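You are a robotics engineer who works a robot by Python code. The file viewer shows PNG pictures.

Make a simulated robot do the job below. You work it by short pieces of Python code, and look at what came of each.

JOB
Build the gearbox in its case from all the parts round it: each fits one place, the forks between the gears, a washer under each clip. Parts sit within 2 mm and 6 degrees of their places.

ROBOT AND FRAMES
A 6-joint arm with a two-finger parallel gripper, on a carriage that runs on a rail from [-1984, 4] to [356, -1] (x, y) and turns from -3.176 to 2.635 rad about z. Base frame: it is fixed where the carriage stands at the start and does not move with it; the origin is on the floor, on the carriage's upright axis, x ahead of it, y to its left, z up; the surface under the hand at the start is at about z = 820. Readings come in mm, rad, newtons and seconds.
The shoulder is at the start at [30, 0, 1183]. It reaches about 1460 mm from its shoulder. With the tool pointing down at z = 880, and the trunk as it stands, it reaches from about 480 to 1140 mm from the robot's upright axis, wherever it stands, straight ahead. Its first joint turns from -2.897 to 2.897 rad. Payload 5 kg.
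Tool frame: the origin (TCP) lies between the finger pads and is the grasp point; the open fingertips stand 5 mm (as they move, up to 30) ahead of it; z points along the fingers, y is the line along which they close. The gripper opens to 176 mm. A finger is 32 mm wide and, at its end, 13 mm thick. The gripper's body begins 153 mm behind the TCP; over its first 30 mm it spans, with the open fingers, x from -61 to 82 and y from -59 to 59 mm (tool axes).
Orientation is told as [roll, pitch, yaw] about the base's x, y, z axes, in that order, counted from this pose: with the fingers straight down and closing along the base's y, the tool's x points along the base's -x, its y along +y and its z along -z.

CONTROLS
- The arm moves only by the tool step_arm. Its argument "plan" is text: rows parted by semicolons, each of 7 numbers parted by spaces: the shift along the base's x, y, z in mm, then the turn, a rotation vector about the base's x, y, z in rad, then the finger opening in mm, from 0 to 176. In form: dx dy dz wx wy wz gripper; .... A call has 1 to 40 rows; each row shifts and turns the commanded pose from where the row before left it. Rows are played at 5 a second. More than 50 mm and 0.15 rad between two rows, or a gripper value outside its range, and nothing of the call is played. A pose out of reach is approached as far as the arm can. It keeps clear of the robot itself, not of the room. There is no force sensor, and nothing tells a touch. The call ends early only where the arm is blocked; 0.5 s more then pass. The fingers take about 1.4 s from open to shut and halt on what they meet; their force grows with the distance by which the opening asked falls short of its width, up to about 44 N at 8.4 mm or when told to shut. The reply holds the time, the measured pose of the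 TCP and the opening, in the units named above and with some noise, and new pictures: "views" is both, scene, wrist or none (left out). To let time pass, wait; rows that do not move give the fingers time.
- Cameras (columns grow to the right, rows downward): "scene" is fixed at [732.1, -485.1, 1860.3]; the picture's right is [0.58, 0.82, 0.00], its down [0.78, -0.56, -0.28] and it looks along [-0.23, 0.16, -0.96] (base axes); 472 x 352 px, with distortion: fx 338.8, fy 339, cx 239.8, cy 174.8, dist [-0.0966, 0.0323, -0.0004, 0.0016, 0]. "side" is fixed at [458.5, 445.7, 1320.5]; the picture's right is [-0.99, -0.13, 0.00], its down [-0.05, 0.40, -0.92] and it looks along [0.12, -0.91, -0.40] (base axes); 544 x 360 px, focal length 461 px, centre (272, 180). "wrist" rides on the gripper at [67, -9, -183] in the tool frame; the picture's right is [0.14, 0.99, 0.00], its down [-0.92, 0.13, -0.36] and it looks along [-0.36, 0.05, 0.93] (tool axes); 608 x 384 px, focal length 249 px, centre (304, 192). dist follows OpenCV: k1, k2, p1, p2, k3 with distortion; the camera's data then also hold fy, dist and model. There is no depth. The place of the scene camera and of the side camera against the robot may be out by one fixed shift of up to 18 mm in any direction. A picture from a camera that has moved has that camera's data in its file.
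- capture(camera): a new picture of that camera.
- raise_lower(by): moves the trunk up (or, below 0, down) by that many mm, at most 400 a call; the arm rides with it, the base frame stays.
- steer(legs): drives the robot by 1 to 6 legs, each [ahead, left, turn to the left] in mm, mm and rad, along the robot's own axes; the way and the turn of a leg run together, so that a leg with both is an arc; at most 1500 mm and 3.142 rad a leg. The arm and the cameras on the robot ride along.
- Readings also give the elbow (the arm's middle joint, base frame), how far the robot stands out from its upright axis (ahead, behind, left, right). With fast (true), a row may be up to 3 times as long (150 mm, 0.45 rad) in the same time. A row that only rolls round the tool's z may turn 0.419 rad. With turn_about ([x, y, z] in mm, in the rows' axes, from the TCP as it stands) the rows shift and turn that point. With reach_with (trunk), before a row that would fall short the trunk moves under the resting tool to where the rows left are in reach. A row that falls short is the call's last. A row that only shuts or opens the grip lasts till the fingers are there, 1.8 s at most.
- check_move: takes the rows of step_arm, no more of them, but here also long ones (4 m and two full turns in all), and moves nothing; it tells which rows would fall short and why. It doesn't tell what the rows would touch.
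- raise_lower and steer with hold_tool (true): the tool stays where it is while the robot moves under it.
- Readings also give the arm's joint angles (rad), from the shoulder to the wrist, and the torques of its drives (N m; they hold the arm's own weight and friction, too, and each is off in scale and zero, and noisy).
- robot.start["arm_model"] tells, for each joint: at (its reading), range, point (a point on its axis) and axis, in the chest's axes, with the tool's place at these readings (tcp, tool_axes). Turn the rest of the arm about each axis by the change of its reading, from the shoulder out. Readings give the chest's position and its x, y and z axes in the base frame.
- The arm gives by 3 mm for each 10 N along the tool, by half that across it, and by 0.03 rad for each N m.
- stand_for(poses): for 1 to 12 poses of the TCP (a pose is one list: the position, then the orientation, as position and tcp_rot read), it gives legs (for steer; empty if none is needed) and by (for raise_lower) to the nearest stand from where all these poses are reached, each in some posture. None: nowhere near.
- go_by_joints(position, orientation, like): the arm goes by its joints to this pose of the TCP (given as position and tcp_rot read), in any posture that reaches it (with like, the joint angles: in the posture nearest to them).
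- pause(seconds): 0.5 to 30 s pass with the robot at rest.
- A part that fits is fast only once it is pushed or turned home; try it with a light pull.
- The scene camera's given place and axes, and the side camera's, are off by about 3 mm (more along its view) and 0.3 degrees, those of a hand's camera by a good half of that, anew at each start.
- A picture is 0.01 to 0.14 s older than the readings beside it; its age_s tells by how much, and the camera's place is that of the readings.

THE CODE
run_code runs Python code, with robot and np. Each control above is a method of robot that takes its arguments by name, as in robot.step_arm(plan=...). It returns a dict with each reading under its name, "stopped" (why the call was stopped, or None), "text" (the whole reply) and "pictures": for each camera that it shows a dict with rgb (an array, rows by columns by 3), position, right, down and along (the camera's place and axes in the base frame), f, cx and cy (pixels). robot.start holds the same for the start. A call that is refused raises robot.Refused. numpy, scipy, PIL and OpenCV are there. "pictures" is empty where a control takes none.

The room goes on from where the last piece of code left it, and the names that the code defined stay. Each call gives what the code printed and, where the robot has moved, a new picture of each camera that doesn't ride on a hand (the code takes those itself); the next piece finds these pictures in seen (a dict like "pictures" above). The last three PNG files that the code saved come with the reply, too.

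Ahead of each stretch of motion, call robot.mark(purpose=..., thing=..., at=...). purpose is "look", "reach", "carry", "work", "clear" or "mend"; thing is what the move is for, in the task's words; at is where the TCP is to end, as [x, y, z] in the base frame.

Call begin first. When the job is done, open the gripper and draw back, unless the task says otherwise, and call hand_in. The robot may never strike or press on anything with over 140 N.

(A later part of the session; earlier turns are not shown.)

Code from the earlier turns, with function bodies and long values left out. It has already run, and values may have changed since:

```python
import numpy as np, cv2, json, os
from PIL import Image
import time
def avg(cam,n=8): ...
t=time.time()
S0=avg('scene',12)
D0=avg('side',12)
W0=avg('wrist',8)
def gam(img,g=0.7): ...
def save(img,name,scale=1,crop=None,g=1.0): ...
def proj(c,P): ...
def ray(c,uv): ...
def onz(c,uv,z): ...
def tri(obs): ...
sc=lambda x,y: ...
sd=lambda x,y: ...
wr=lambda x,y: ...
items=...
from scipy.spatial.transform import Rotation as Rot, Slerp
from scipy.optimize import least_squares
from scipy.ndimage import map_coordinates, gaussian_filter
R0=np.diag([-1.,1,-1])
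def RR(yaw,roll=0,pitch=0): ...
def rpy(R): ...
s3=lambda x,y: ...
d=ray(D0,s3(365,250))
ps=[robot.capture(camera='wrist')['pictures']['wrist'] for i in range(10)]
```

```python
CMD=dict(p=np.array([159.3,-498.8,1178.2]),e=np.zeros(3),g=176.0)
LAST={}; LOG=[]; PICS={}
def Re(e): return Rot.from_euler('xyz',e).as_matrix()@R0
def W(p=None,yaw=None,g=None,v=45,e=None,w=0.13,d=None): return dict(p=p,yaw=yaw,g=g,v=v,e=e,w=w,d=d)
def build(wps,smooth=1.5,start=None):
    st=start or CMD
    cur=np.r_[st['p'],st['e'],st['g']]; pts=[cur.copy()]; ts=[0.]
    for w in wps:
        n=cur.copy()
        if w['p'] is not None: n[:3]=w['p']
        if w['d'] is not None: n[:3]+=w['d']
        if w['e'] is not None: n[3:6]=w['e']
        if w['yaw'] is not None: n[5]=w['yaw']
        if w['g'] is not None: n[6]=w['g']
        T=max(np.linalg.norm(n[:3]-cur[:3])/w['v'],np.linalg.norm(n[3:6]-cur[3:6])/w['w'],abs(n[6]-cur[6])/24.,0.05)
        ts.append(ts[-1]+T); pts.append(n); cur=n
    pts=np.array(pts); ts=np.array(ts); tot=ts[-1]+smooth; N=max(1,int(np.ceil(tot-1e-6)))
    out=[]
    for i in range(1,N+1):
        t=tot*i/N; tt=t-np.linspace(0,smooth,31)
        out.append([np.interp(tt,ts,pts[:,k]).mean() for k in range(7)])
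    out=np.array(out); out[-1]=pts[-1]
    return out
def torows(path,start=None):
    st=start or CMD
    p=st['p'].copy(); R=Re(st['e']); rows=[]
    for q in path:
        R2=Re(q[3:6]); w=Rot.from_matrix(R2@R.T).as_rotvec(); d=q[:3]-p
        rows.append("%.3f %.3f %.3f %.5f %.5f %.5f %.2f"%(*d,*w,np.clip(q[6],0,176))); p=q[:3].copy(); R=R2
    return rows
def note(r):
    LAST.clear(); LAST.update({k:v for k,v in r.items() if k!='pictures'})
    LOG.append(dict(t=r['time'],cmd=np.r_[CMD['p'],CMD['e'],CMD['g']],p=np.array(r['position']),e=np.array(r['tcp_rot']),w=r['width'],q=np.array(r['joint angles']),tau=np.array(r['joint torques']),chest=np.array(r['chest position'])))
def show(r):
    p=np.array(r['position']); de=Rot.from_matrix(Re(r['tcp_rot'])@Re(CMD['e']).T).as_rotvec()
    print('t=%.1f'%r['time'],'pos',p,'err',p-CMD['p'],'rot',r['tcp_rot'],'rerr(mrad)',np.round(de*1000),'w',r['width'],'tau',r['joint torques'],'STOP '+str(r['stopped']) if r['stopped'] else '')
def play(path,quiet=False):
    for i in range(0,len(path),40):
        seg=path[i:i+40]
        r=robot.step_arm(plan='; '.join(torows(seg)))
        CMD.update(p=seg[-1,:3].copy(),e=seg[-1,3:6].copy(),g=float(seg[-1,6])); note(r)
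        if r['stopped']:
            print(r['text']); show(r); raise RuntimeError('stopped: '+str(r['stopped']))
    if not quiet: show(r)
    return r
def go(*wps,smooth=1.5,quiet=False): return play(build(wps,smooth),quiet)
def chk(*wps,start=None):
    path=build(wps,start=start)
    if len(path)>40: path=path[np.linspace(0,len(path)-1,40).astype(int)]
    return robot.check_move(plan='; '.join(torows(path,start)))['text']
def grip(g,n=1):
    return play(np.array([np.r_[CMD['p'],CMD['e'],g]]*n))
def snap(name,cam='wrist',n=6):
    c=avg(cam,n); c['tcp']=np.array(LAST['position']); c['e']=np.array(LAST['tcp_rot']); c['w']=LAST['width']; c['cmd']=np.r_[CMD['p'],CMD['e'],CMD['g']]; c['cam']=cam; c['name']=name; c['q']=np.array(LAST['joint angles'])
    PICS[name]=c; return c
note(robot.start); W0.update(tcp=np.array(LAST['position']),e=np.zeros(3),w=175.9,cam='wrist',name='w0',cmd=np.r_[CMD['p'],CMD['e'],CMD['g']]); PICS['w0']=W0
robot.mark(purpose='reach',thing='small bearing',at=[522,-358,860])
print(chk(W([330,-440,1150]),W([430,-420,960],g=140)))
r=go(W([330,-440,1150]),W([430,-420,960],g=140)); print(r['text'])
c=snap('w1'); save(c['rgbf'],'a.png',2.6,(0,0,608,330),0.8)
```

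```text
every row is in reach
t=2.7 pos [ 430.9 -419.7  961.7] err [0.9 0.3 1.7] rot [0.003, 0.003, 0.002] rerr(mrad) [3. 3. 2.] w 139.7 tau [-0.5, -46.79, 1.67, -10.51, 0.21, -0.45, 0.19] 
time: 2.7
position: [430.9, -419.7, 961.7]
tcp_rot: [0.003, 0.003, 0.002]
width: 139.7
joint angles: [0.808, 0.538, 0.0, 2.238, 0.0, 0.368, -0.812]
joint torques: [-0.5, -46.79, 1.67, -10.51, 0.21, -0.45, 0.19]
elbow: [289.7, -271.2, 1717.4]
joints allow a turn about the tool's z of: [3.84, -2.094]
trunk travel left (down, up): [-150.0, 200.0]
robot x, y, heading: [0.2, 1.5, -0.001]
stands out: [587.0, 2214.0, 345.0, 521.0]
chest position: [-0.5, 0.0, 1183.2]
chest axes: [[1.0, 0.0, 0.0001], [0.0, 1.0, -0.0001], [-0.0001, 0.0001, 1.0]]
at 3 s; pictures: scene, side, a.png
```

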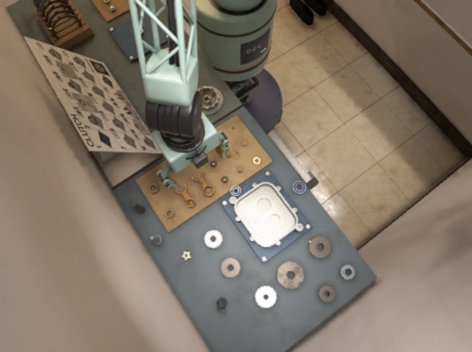

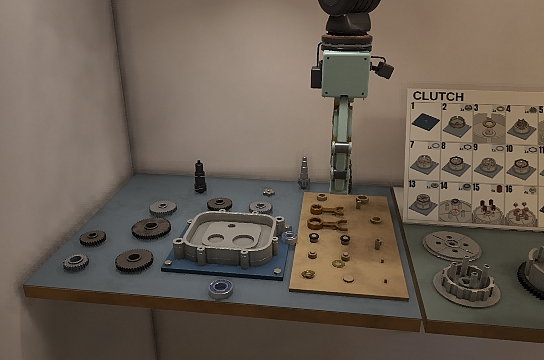

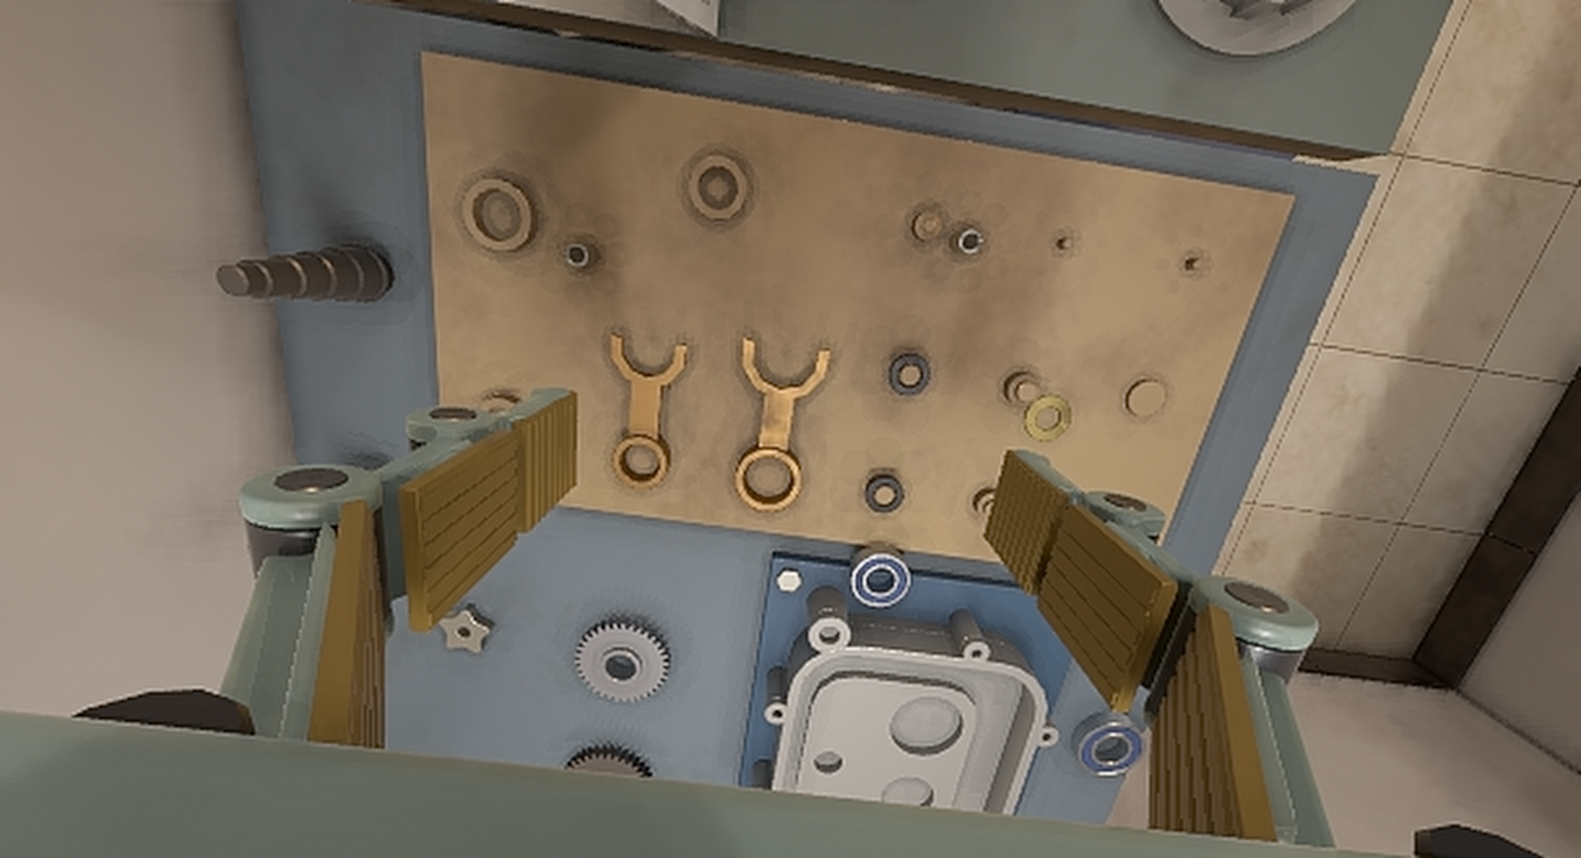

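```python
c=snap('w1',n=16); d=snap('d1','side',4)
save(c['rgbf'],'a.png',8,(75,50,275,205),0.8)
save(c['rgbf'],'b.png',8,(275,70,465,260),0.8)
save(d['rgbf'],'c.png',6,(280,0,420,210),0.6)
print({k:v for k,v in c.items() if k not in('rgb','rgbf')})
R=Re(c['e']); print('cam in tool',R.T@(c['position']-c['tcp']), R.T@c['right'],R.T@c['down'],R.T@c['along'])
R=Re(W0['e']); print('cam in tool',R.T@(W0['position']-W0['tcp']), R.T@W0['right'],R.T@W0['down'],R.T@W0['along'])
```

```text
{'position': array([ 364.6, -429.4, 1145.2]), 'right': array([-0.14,  0.99,  0.  ]), 'down': array([0.92, 0.13, 0.36]), 'along': array([ 0.36,  0.05, -0.93]), 'f': 248.6, 'cx': 304.0, 'cy': 192.0, 'age_s': 0.038, 'sd': np.float32(2.8761415), 'tcp': array([ 430.9, -419.7,  961.7]), 'e': array([0., 0., 0.]), 'w': 139.7, 'cmd': array([ 430., -420.,  960.,    0.,    0.,    0.,  140.]), 'cam': 'wrist', 'name': 'w1', 'q': array([ 0.81,  0.54,  0.  ,  2.24,  0.  ,  0.37, -0.81])}
cam in tool [  66.87   -9.02 -183.33] [0.14 0.99 0.  ] [-0.92  0.13 -0.36] [-0.36  0.05  0.93]
cam in tool [  67.6  -10.  -183.4] [0.14 0.99 0.  ] [-0.92  0.13 -0.36] [-0.36  0.05  0.93]
at 3 s; pictures: a.png, b.png, c.png
```

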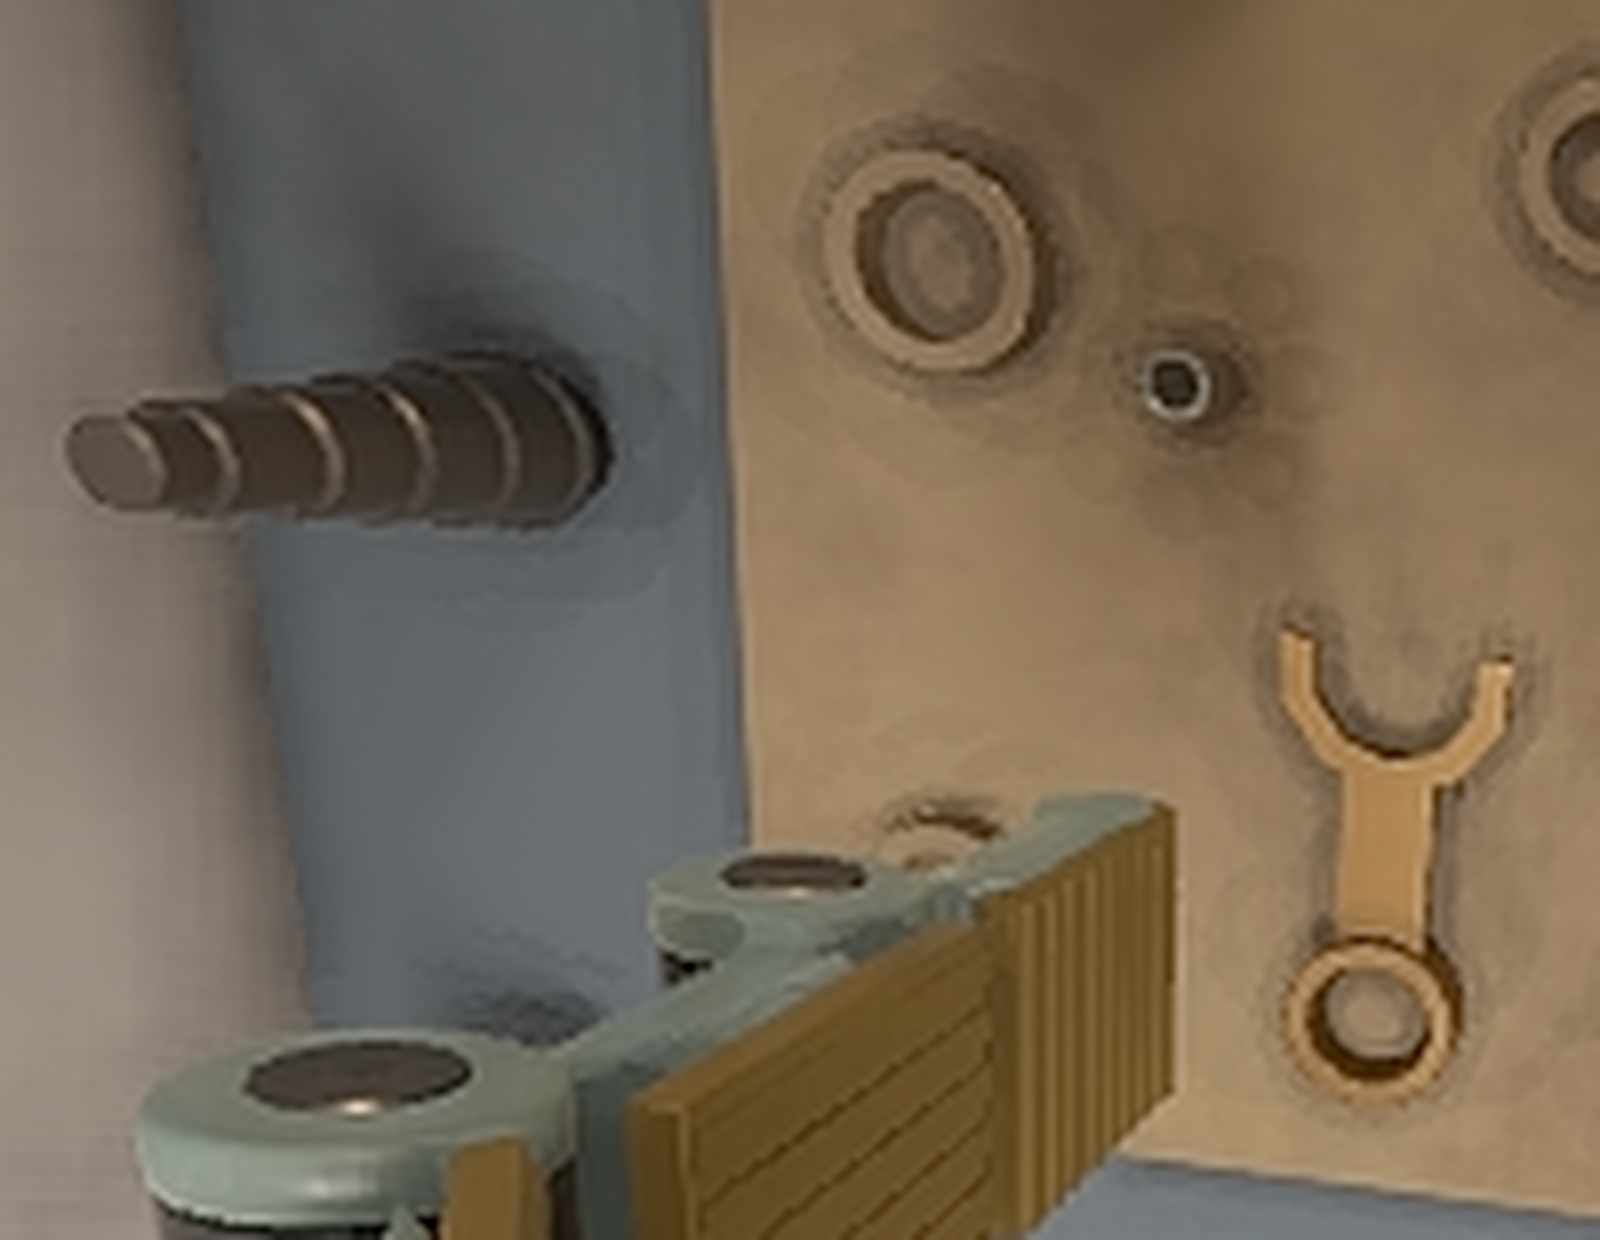

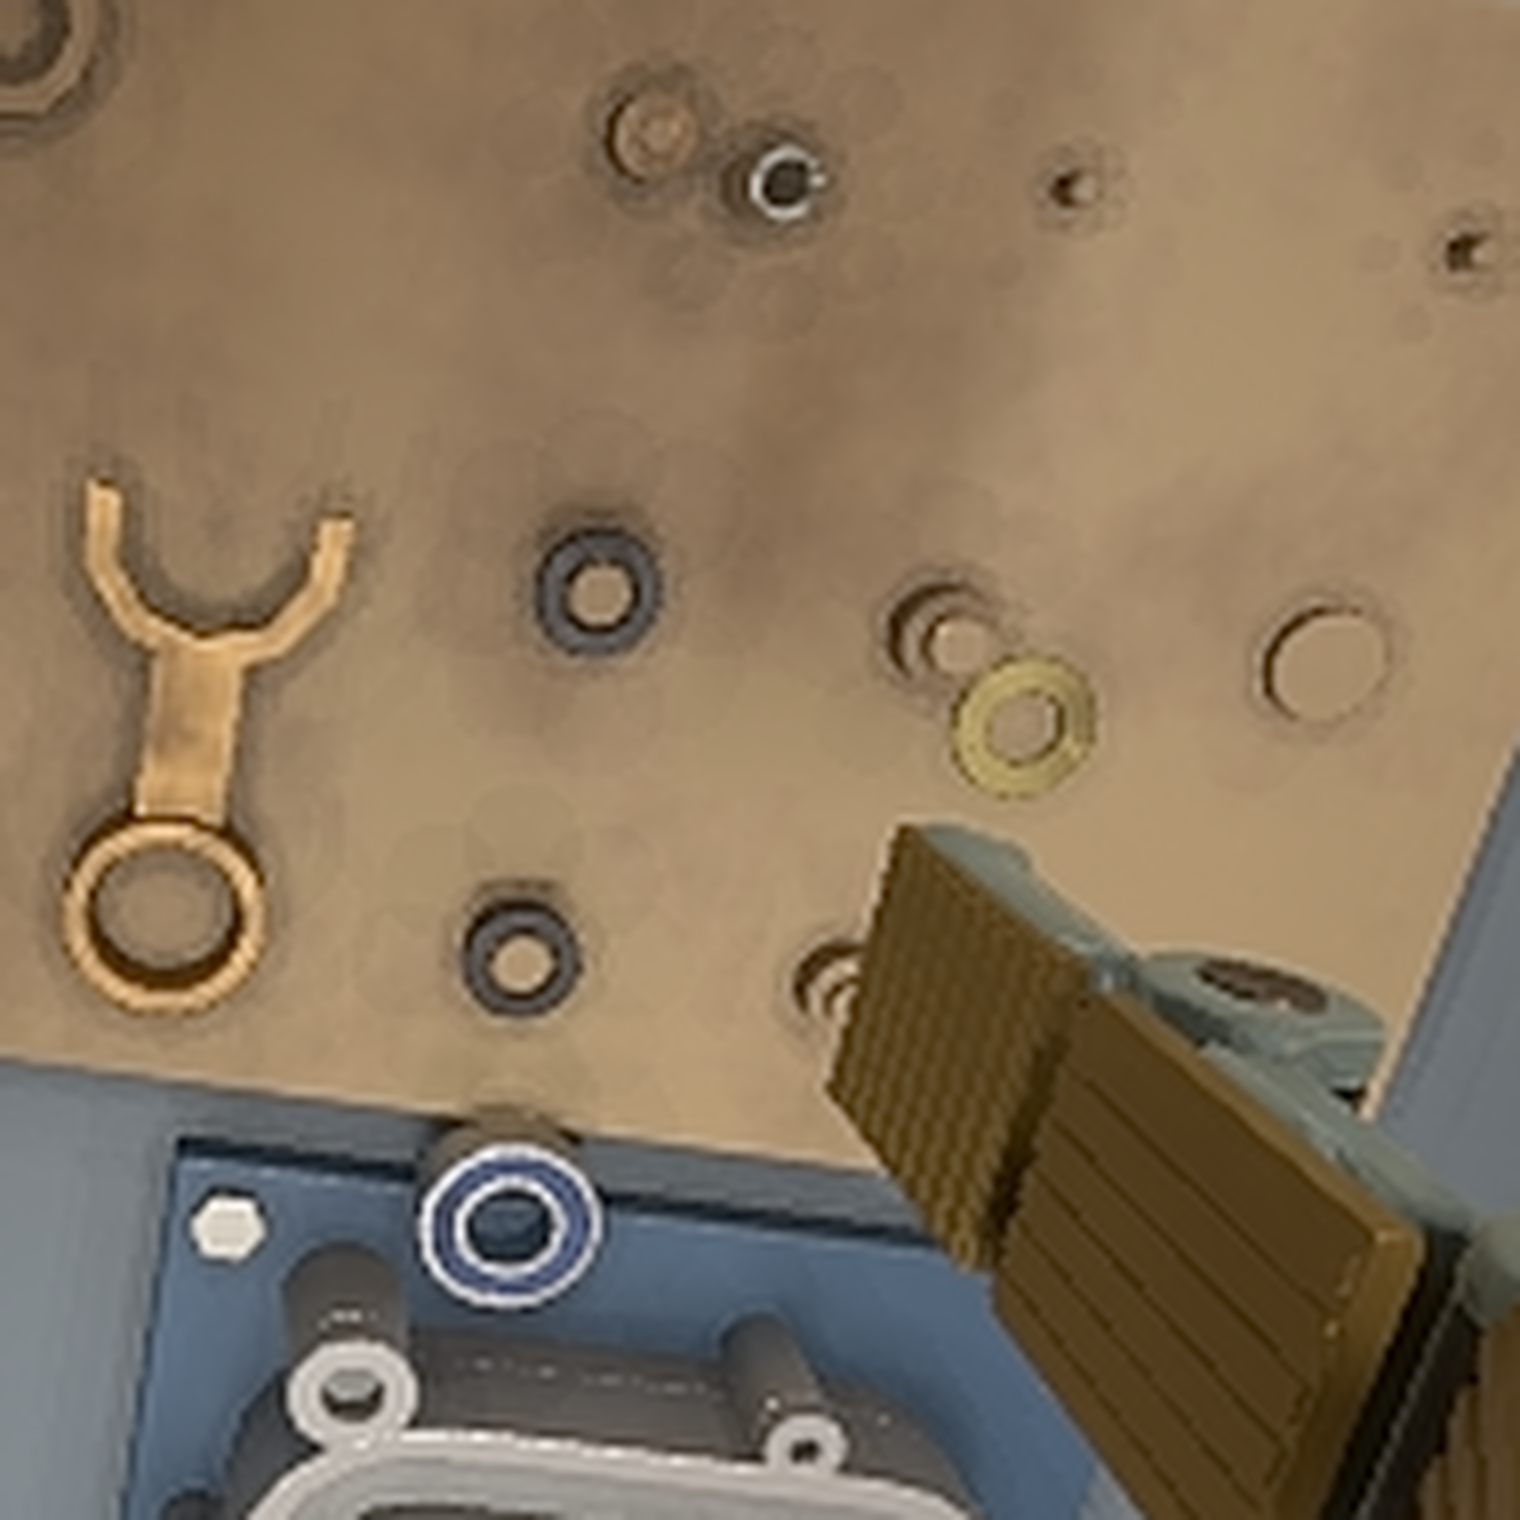

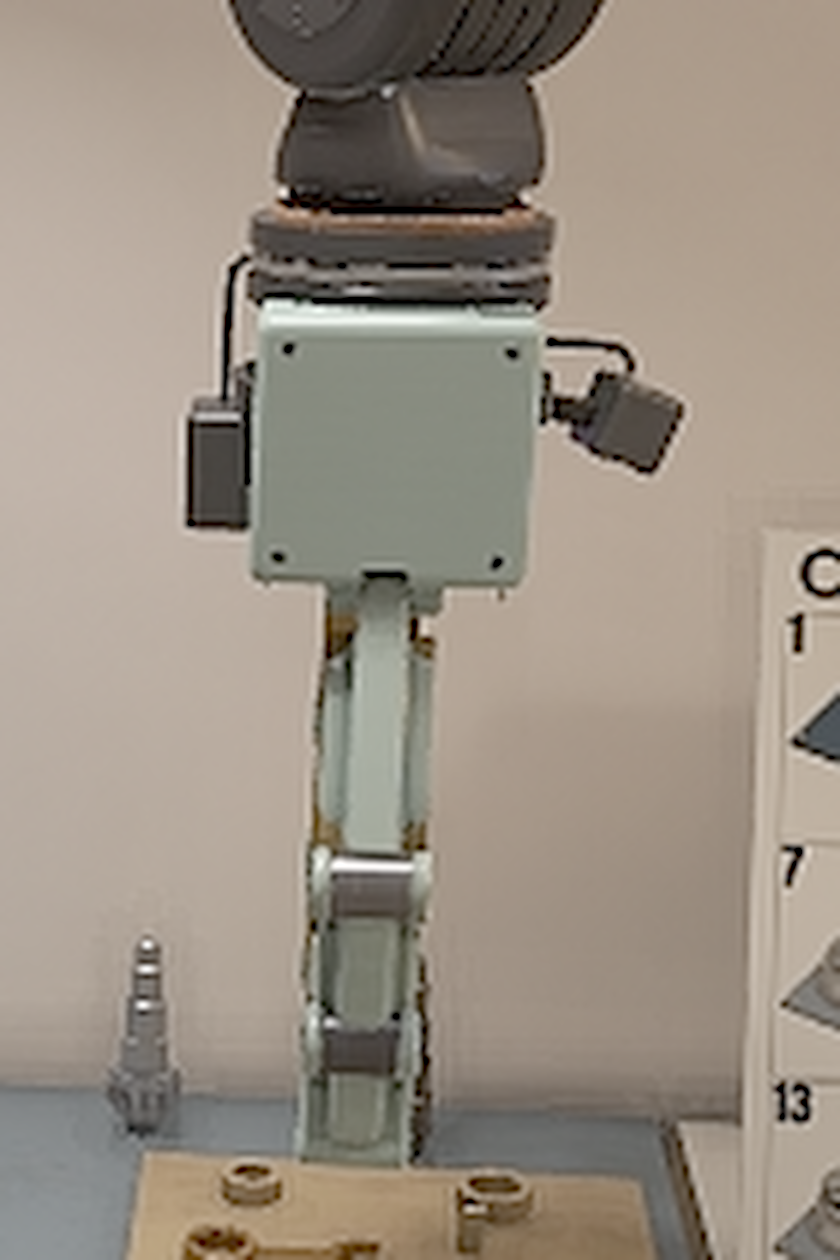

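```python
from PIL import ImageDraw
def rays(c,uv):
    uv=np.atleast_2d(uv); x=(uv[:,0]-c['cx'])/c['f']; y=(uv[:,1]-c['cy'])/c.get('fy',c['f'])
    if 'dist' in c:
        q=cv2.undistortPoints(np.stack([x,y],-1)[:,None,:].astype(float),np.eye(3),np.array(c['dist']))[:,0]; x,y=q[:,0],q[:,1]
    return c['along']+x[:,None]*c['right']+y[:,None]*c['down']
def onzs(c,uv,z):
    d=rays(c,uv); return c['position']+d*((z-c['position'][2])/d[:,2])[:,None]
def samp(img,uv,order=3):
    if img.ndim==2: return map_coordinates(img,[uv[...,1],uv[...,0]],order=order,mode='nearest')
    return np.stack([map_coordinates(img[...,k],[uv[...,1],uv[...,0]],order=order,mode='nearest') for k in range(3)],-1)
def rect(c,ctr,z,half=30,s=10,g=0.8,circ=(),grid=10,hy=None):
    # top view: x to the right, y up
    hy=hy or half
    xs=ctr[0]+(np.arange(int(2*half*s))+.5)/s-half; ys=ctr[1]+hy-(np.arange(int(2*hy*s))+.5)/s
    X,Y=np.meshgrid(xs,ys); uv=proj(c,np.stack([X.ravel(),Y.ravel(),np.full(X.size,z)],-1)).reshape(*X.shape,2).astype(np.float32)
    im=Image.fromarray(gam(cv2.remap(c['rgbf'],uv[...,0],uv[...,1],cv2.INTER_LANCZOS4),g)); D=ImageDraw.Draw(im)
    px=lambda x,y:((x-ctr[0]+half)*s-.5,(ctr[1]+hy-y)*s-.5)
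    if grid:
        for x in np.arange(np.ceil((ctr[0]-half)/grid)*grid,ctr[0]+half,grid):
            D.text((px(x,0)[0]+2,0),'%d'%x,fill=(255,255,0))
            for y in np.arange(np.ceil((ctr[1]-hy)/grid)*grid,ctr[1]+hy,grid):
                u,v=px(x,y); D.line([u-3,v,u+3,v],fill=(0,255,255)); D.line([u,v-3,u,v+3],fill=(0,255,255))
        for y in np.arange(np.ceil((ctr[1]-hy)/grid)*grid,ctr[1]+hy,grid): D.text((0,px(0,y)[1]),'%d'%y,fill=(255,255,0))
    for q in circ:
        P=cpts(*q[:4],np.arange(0,360,6)); P=onzs(c,proj(c,P),z)
        for p in P:
            u,v=px(p[0],p[1]); D.ellipse([u-1,v-1,u+1,v+1],fill=(255,0,0))
    return im
def cpts(x,y,z,r,deg):
    a=np.radians(deg); return np.stack([x+r*np.cos(a),y+r*np.sin(a),np.full(len(a),float(z))],-1)
def tile(ims,name,cols=None):
    cols=cols or len(ims); w=max(i.width for i in ims); h=max(i.height for i in ims); rows=(len(ims)+cols-1)//cols
    T=Image.new('RGB',(w*cols,h*rows))
    for k,i in enumerate(ims): T.paste(i,((k%cols)*w,(k//cols)*h))
    T.save(name)
def view(c,P,half=30,s=10,g=0.8,circ=(),pts=(),hy=None):
    hy=hy or half
    u,v=np.round(proj(c,P)[0]).astype(int) if len(P)==3 else P
    M=np.array([[1/s,0,u-half+.5/s-.5],[0,1/s,v-hy+.5/s-.5]])
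    im=Image.fromarray(gam(cv2.warpAffine(c['rgbf'],M,(int(2*half*s),int(2*hy*s)),flags=cv2.INTER_LANCZOS4|cv2.WARP_INVERSE_MAP),g)); D=ImageDraw.Draw(im)
    def dot(uv,col):
        for a,b in uv:
            x,y=(a-(u-half)+.5)*s-.5,(b-(v-hy)+.5)*s-.5; D.ellipse([x-1,y-1,x+1,y+1],fill=col)
    for q in circ: dot(proj(c,cpts(*q[:4],np.arange(0,360,8))),(255,0,0))
    for q in pts: dot(q if np.shape(q)[1]==2 else proj(c,q),(0,255,0))
    D.text((2,2),'%s u0=%d v0=%d s=%g'%(c.get('name',''),u-half,v-hy,s),fill=(255,255,0))
    return im
def chan(c,ch):
    I=c['rgbf']
    if ch is None: return I@np.array([.299,.587,.114],np.float32)
    return I@np.array(ch,np.float32)
def edges(c,x,y,z,r,pol=0,deg=None,srch=1.5,ch=None,thr=3):
    # pol: +1 brighter outside, -1 darker outside, 0 any, 'r' bright ridge, 'v' dark valley
    deg=np.arange(0,360,5.) if deg is None else np.array(deg,float)
    uv=proj(c,cpts(x,y,z,r,deg)); t=proj(c,cpts(x,y,z,r,deg+1))-proj(c,cpts(x,y,z,r,deg-1)); n=np.stack([t[:,1],-t[:,0]],-1); n/=np.linalg.norm(n,axis=1)[:,None]
    o=proj(c,cpts(x,y,z,r+.1,deg))-uv; n*=np.sign((n*o).sum(1))[:,None]
    ss=np.arange(-srch-.5,srch+.501,.05); Q=uv[:,None,:]+ss[None,:,None]*n[:,None,:]
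    I=samp(chan(c,ch),Q); G=I[:,20:]-I[:,:-20]; s2=ss[10:-10]
    if pol=='r': G=2*I[:,10:-10]-I[:,20:]-I[:,:-20]
    elif pol=='v': G=-(2*I[:,10:-10]-I[:,20:]-I[:,:-20])
    else: G=np.abs(G) if pol==0 else G*pol
    k=G.argmax(1); m=G.max(1); ok=(k>0)&(k<G.shape[1]-1)&(m>thr)
    return (uv+s2[k][:,None]*n)[ok],m[ok]
def fitc(c,x,y,z,r,pol=0,deg=None,srch=2.,ch=None,fixr=False,it=3,thr=3):
    for i in range(it):
        uv,m=edges(c,x,y,z,r,pol,deg,srch if i==0 else min(srch,1.2),ch,thr); P=onzs(c,uv,z)
        f=lambda q:np.hypot(P[:,0]-q[0],P[:,1]-q[1])-(r if fixr else q[2])
        s=least_squares(f,[x,y,r],loss='soft_l1',f_scale=.15); x,y=s.x[:2]
        if not fixr: r=s.x[2]
    return dict(c=np.array([x,y,z,r]),uv=uv,rms=float(np.sqrt(np.mean(s.fun**2))),n=len(uv))
def pf(n,f): print(n,f['c'],'d=%.2f'%(2*f['c'][3]),'rms %.2f'%f['rms'],f['n'])
c=PICS['w1']
w26=lambda x,y:np.array([(x+.5)/2.6-.5,(y+.5)/2.6-.5])
w07=lambda x,y:np.array([215+(x+.5)/7-.5,185+(y+.5)/7-.5])
for k,a,b in [('brgSm',(881,580),(862,655)),('boss2',(829,632),(791,738)),('bolt3',(789,581),(730,649)),('bc3',(420,51),None),('bc2',(1295,196),None),('w2',(1046,417),(1097,438)),('dow1',(968,241),(978,257)),('star',(465,632),(246,715)),('g7',(621,665),(477,768)),('clip1',(884,494),(867,538)),('clip2',(909,374),(901,396))]:
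    o=[(c,w26(*a))]+([(W0,w07(*b))] if b else [])
    Pf=tri([(S0,sc(*items[k][0])),(D0,sd(*items[k][1]))])[0]
    if b: print(k,tri(o),Pf)
    print('   with z-10:',onz(c,w26(*a),Pf[2]-10)-Pf)
rect(c,(535,-345),840,55,10).save('a.png')
rect(c,(560,-330),862,70,8).save('b.png')
```

```text
brgSm (array([ 524.22, -357.75,  832.63]), [array([-0.8, -0. ]), array([0.4, 0. ])]) [ 525.1  -353.71  849.36]
   with z-10: [ -4.41  -4.5  -10.  ]
boss2 (array([ 547.11, -383.39,  854.55]), [array([-0.4,  0.1]), array([ 0.2, -0. ])]) [ 549.04 -380.24  871.29]
   with z-10: [ -6.34  -3.7  -10.  ]
bolt3 (array([ 538.85, -405.67,  819.72]), [array([-0.3,  0.1]), array([ 0.2, -0. ])]) [ 535.24 -403.21  841.5 ]
   with z-10: [ -2.89  -2.92 -10.  ]
   with z-10: [ -0.83  -0.25 -10.  ]
   with z-10: [ -1.91  -8.96 -10.  ]
w2 (array([ 425.49, -288.69,  821.2 ]), [array([-0.4, -0.1]), array([0.2, 0.1])]) [ 428.03 -285.06  837.03]
   with z-10: [ -3.57  -5.64 -10.  ]
dow1 (array([ 350.29, -352.46,  838.27]), [array([-0.3, -0. ]), array([0.2, 0. ])]) [ 353.29 -350.5   854.4 ]
   with z-10: [ -2.75  -3.12 -10.  ]
star (array([ 599.8 , -589.37,  817.37]), [array([ 0.2, -0.2]), array([-0.1,  0.2])]) [ 599.29 -586.16  836.97]
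   with z-10: [ -5.91   1.17 -10.  ]
g7 (array([ 605.53, -496.2 ,  824.8 ]), [array([-0.2,  0.2]), array([ 0.1, -0.1])]) [ 605.42 -492.86  842.74]
   with z-10: [ -6.25  -1.43 -10.  ]
clip1 (array([ 477.56, -363.92,  824.63]), [array([-0.7, -0. ]), array([0.4, 0. ])]) [ 476.97 -361.22  848.55]
   with z-10: [ -4.4   -4.66 -10.  ]
clip2 (array([ 412.69, -364.81,  829.63]), [array([-0.7, -0. ]), array([0.3, 0.1])]) [ 414.96 -361.59  848.62]
   with z-10: [ -3.73  -4.27 -10.  ]
at 3 s; pictures: a.png, b.png
```

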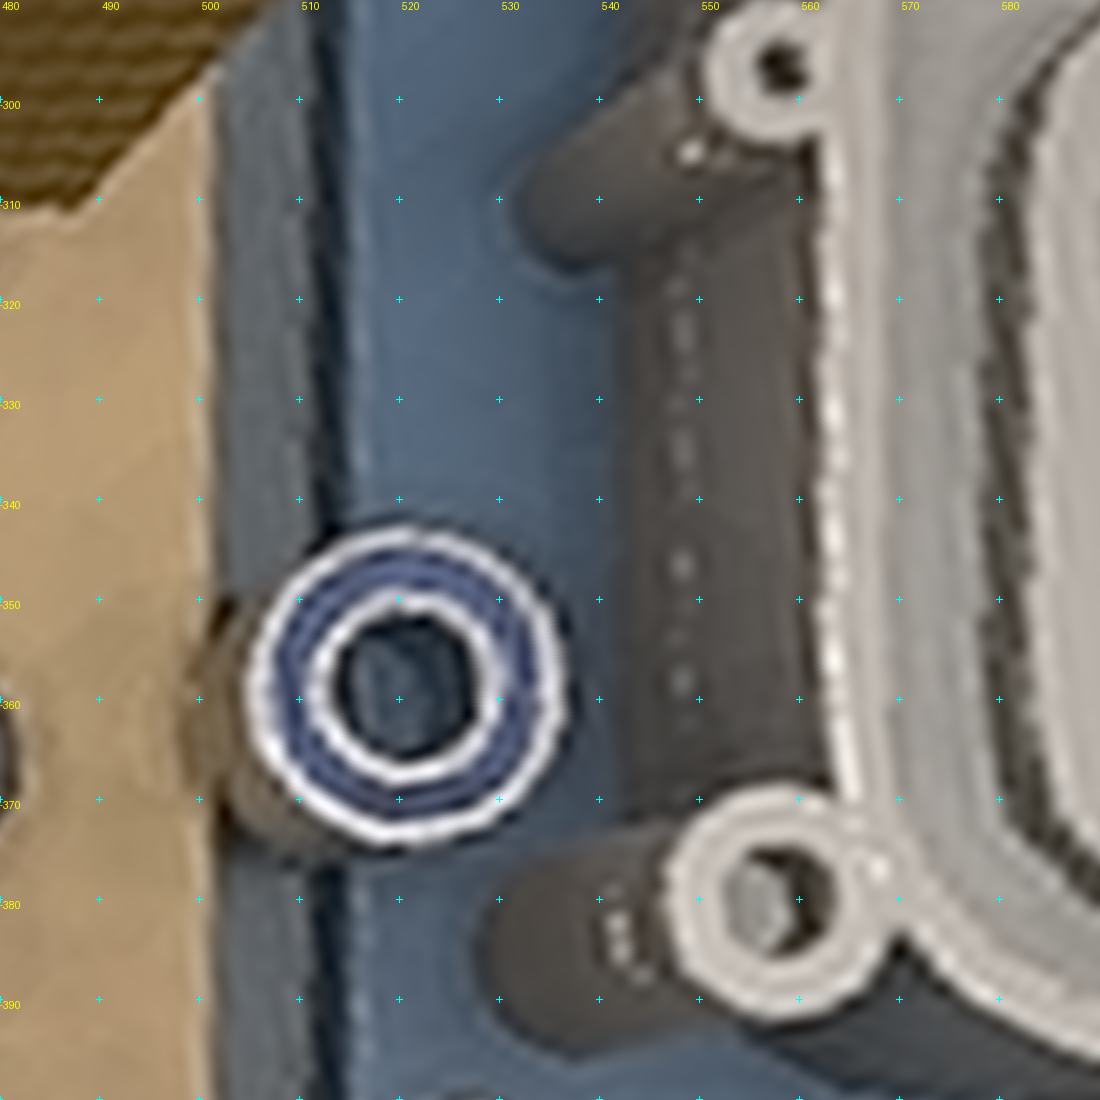

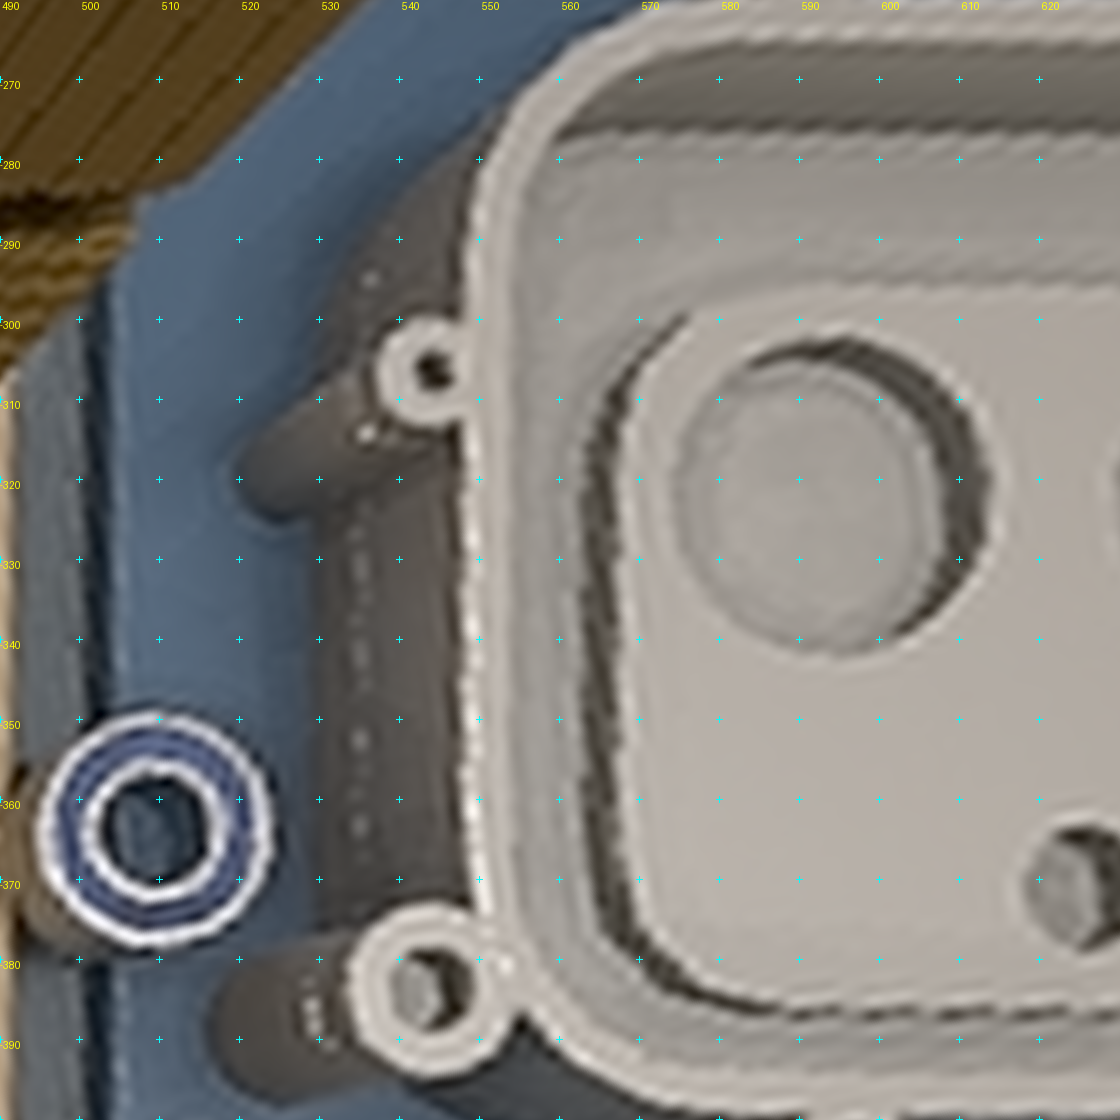

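```python
robot.mark(purpose='reach',thing='big bearing',at=[625,-190,852])
r=go(W([600,-335,925],g=120,yaw=0.0))
c=snap('w2',n=12); d=snap('d2','side',3); save(c['rgbf'],'a.png',2.6,(0,0,608,330),0.8)
rect(c,(632,-325),848,105,7,hy=85).save('b.png')
R=Re(c['e']); print('cam in tool',R.T@(c['position']-c['tcp']), np.round([R.T@c['right'],R.T@c['down'],R.T@c['along']],4).tolist())
```

```text
t=5.0 pos [ 599.2 -335.   926.4] err [-0.8  0.   1.4] rot [0.0, 0.003, -0.003] rerr(mrad) [ 0.  3. -3.] w 120.4 tau [0.61, -53.53, 2.28, -12.06, 0.29, -0.33, 0.07] 
cam in tool [  67.72   -9.5  -182.4 ] [[0.1387, 0.9903, 0.0014], [-0.9229, 0.1298, -0.3624], [-0.3591, 0.0489, 0.9321]]
at 5 s; pictures: scene, side, a.png, b.png
```

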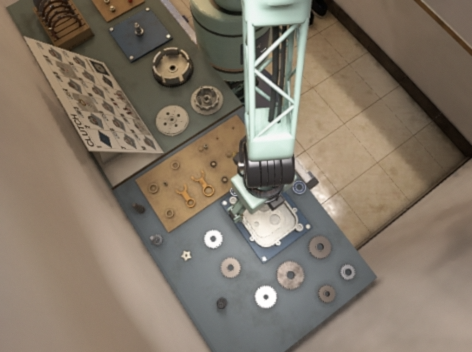

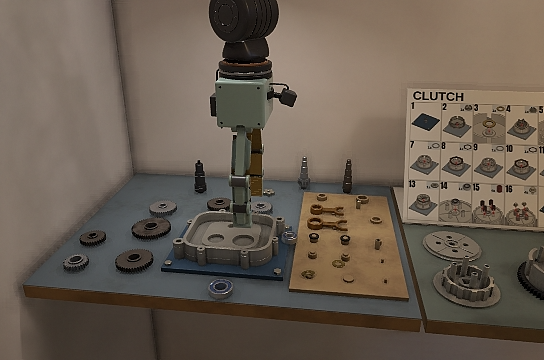

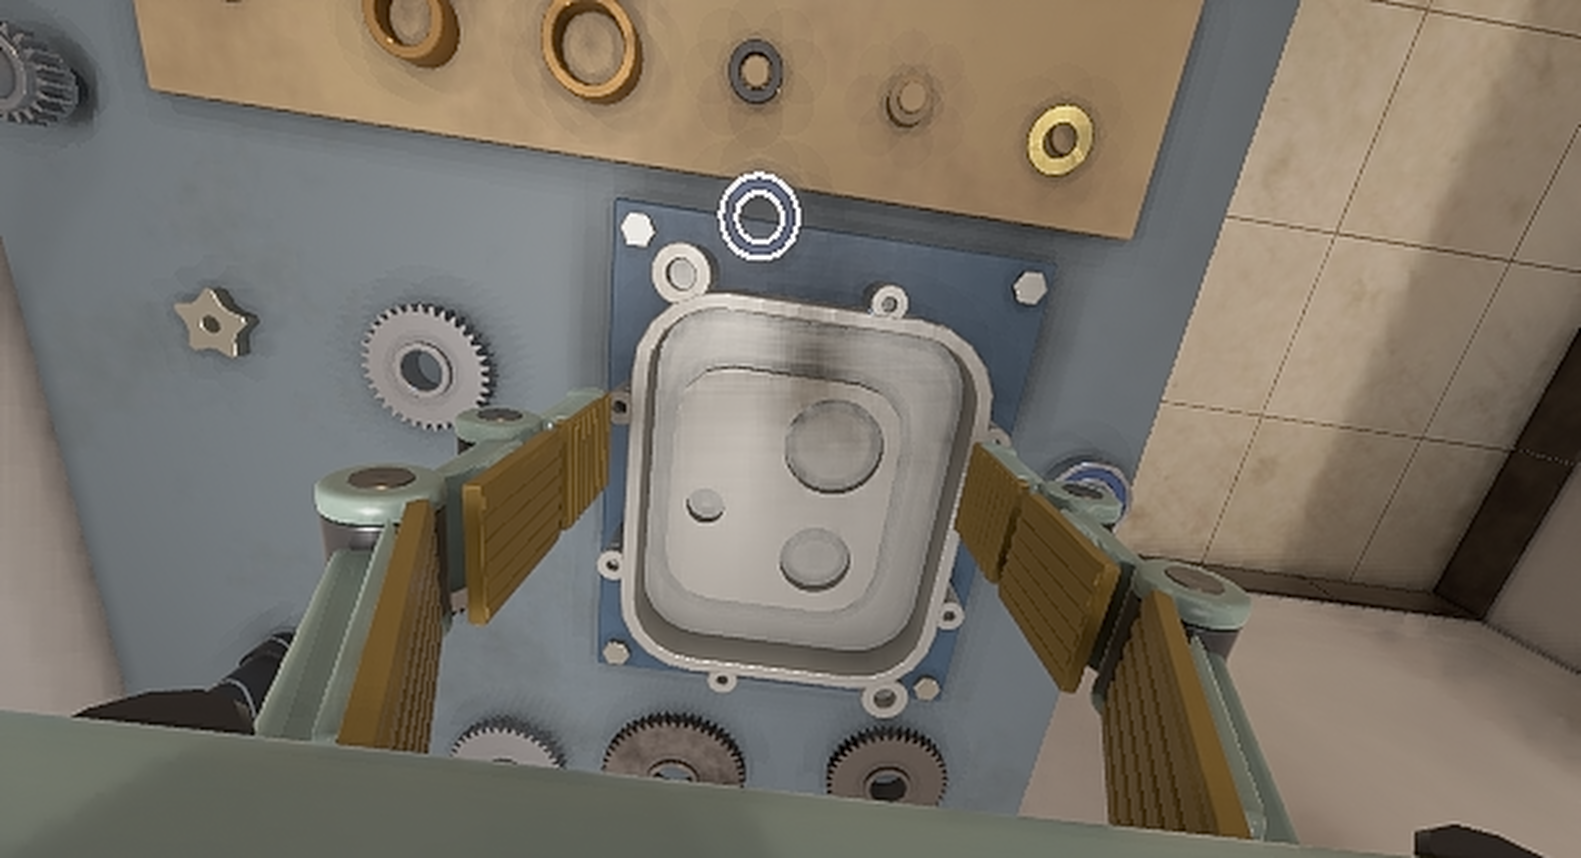

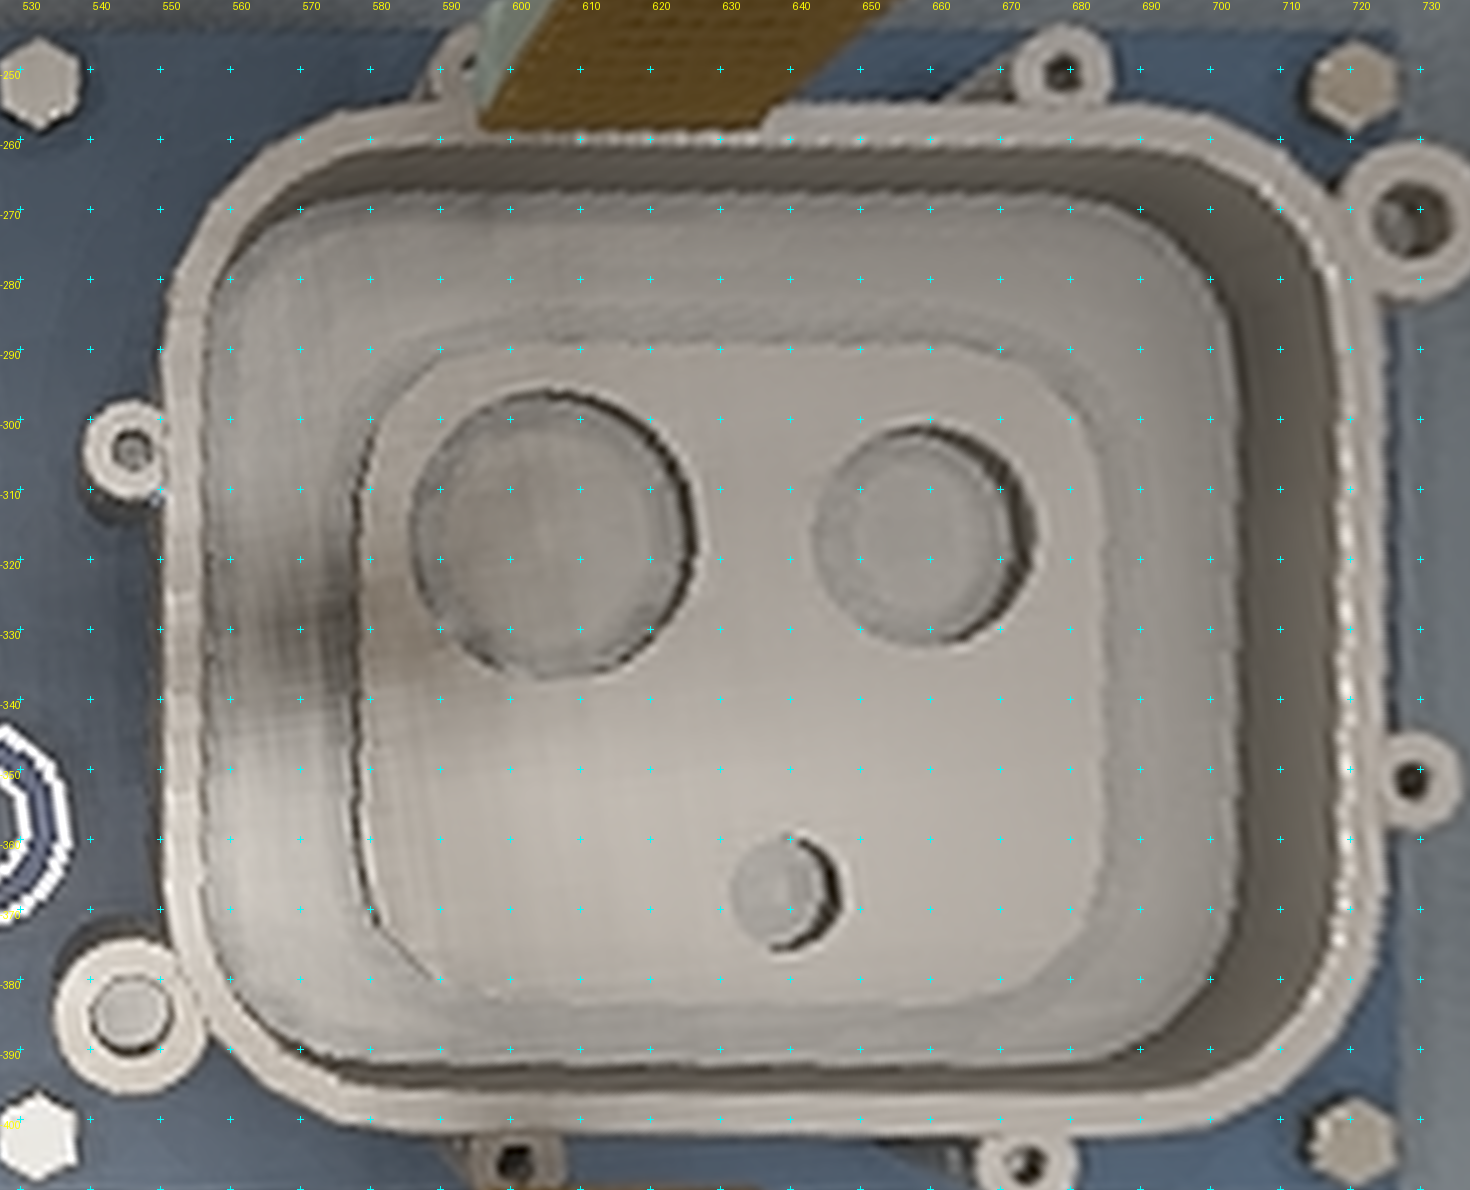

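```python
c=PICS['w2']
def re_z(c,xy,z0,z1): return onz(c,proj(c,[xy[0],xy[1],z0])[0],z1)
r7=lambda x,y:(632-105+(x+.5)/7,-325+85-(y+.5)/7)
LM={}
def addlm(n,P,r,pol,deg=None,ch=None): LM[n]=dict(P=np.array(P,float),r=r,pol=pol,deg=deg,ch=ch,alive=True)
ZR=862
for n,(x,y),r,a in [('bossL',(131,1015),10.5,200),('bossR',(1412,220),10.5,20),('b1',(132,450),6.5,180),('b2',(1063,73),6.5,90),('b3',(1411,780),6.5,0),('b4',(1026,1165),6.5,270),('b5',(516,1162),6.5,270),('b6',(478,70),6.5,90)]:
    addlm(n,re_z(c,r7(x,y),848,ZR),r,-1,np.arange(a-115,a+116,5))
for n,(x,y) in [('bolt1',(38,82)),('bolt2',(1353,84)),('bolt3',(37,1137)),('bolt4',(1353,1138))]:
    addlm(n,re_z(c,r7(x,y),848,833),6.2,-1,ch=(1,0,0))
addlm('brgSm',onz(c,w26(760,217),839),16,-1)
addlm('clip1',onz(c,w26(756,71),838),9.8,1)
addlm('w1',onz(c,w26(1060,140),830),12,-1,ch=(0,1,-.7))
addlm('clip2',onz(PICS['w1'],w26(909,374),838),9.8,1)
addlm('w2',onz(PICS['w1'],w26(1046,417),827),12,-1,ch=(0,1,-.7))
addlm('g7',onz(c,w26(425,366),833),8.5,1)
addlm('star',onz(c,w26(210,324),827),4,1)
addlm('forkB',onz(c,w26(587,39),840),16,-1)
for k,v in LM.items(): print(k,v['P'])
for nm in ('w1','w2'):
    c=PICS[nm]; ims=[]
    for k,v in LM.items():
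        uv=proj(c,v['P'])[0]
        if not(8<uv[0]<600 and 8<uv[1]<300): continue
        try: f=fitc(c,*v['P'],v['r'],v['pol'],v['deg'],2.,v['ch'])
        except Exception as e: print(k,'fail'); continue
        pf(nm+' '+k,f); im=view(c,v['P'],20,7,circ=[f['c']],pts=[f['uv']]); ImageDraw.Draw(im).text((2,14),k,fill=(255,255,0)); ims.append(im)
    tile(ims,nm+'.png',6)
```

```text
bossL [ 545.05 -382.89  862.  ]
bossR [ 718.2  -275.44  862.  ]
b1 [ 545.19 -306.53  862.  ]
b2 [ 671.03 -255.57  862.  ]
b3 [ 718.06 -351.13  862.  ]
b4 [ 666.02 -403.16  862.  ]
b5 [ 597.09 -402.76  862.  ]
b6 [ 591.96 -255.17  862.  ]
bolt1 [ 532.54 -246.51  833.  ]
bolt2 [ 731.15 -246.82  833.  ]
bolt3 [ 532.39 -405.85  833.  ]
bolt4 [ 731.14 -406.    833.  ]
brgSm [ 521.66 -358.07  839.  ]
clip1 [ 474.24 -365.22  838.  ]
w1 [ 479.13 -248.57  830.  ]
clip2 [ 411.33 -365.73  838.  ]
w2 [ 424.47 -290.69  827.  ]
g7 [ 598.22 -492.23  833.  ]
star [ 594.06 -584.53  827.  ]
forkB [ 473.19 -424.76  840.  ]
w1 bossL [ 544.29 -383.64  862.     10.75] d=21.50 rms 0.17 47
w1 b1 [ 543.78 -306.58  862.      6.68] d=13.37 rms 0.14 47
w1 b5 [ 596.63 -403.46  862.      6.81] d=13.62 rms 0.25 47
w1 b6 [ 591.57 -255.22  862.      6.6 ] d=13.20 rms 0.33 47
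w1 bolt1 [ 533.34 -245.87  833.      5.44] d=10.88 rms 0.75 38
w1 bolt3 [ 531.4  -406.49  833.      6.05] d=12.10 rms 0.24 72
w1 brgSm [ 521.24 -358.4   839.     15.71] d=31.43 rms 0.20 72
w1 clip1 [ 472.48 -365.91  838.     10.35] d=20.70 rms 0.40 72
w1 w1 [ 479.9  -248.61  830.     10.72] d=21.44 rms 0.69 18
w1 clip2 [ 411.48 -365.77  838.     10.17] d=20.33 rms 0.22 72
w1 w2 [ 424.88 -290.06  827.     10.84] d=21.68 rms 0.22 71
w1 g7 [ 600.51 -494.55  833.      8.81] d=17.62 rms 0.18 72
w1 star [ 593.26 -585.68  827.      3.46] d=6.92 rms 0.14 72
w1 forkB [ 472.77 -425.18  840.     16.03] d=32.05 rms 0.24 72
w2 bossL [ 545.17 -383.01  862.     10.44] d=20.89 rms 0.09 47
w2 bossR [ 718.33 -275.32  862.     10.59] d=21.18 rms 0.18 47
w2 b1 [ 545.12 -306.44  862.      6.45] d=12.91 rms 0.12 47
w2 b2 [ 671.   -255.82  862.      6.74] d=13.48 rms 0.16 47
w2 b3 [ 718.39 -351.22  862.      6.49] d=12.99 rms 0.16 47
w2 b4 [ 666.12 -402.81  862.      6.81] d=13.62 rms 0.14 47
w2 b5 [ 597.19 -402.35  862.      6.5 ] d=13.01 rms 0.29 45
w2 b6 [ 591.5  -255.59  862.      6.09] d=12.18 rms 0.37 38
w2 bolt1 [ 532.69 -246.63  833.      6.13] d=12.25 rms 0.28 72
w2 bolt2 [ 731.3  -247.    833.      6.31] d=12.61 rms 0.25 72
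w2 bolt3 [ 532.28 -405.83  833.      5.95] d=11.90 rms 0.32 72
w2 bolt4 [ 731.22 -406.67  833.      6.19] d=12.39 rms 0.32 72
w2 brgSm [ 521.78 -358.42  839.     15.54] d=31.09 rms 0.24 72
w2 clip1 [ 474.48 -365.42  838.     10.02] d=20.04 rms 0.16 72
w2 w1 [ 479.21 -248.6   830.     11.72] d=23.43 rms 0.25 72
w2 g7 [ 600.29 -493.99  833.      8.8 ] d=17.60 rms 0.18 72
w2 star [ 593.98 -584.18  827.      3.52] d=7.05 rms 0.15 72
w2 forkB [ 474.36 -424.26  840.     15.99] d=31.98 rms 0.13 59
at 5 s; pictures: w1.png, w2.png
```

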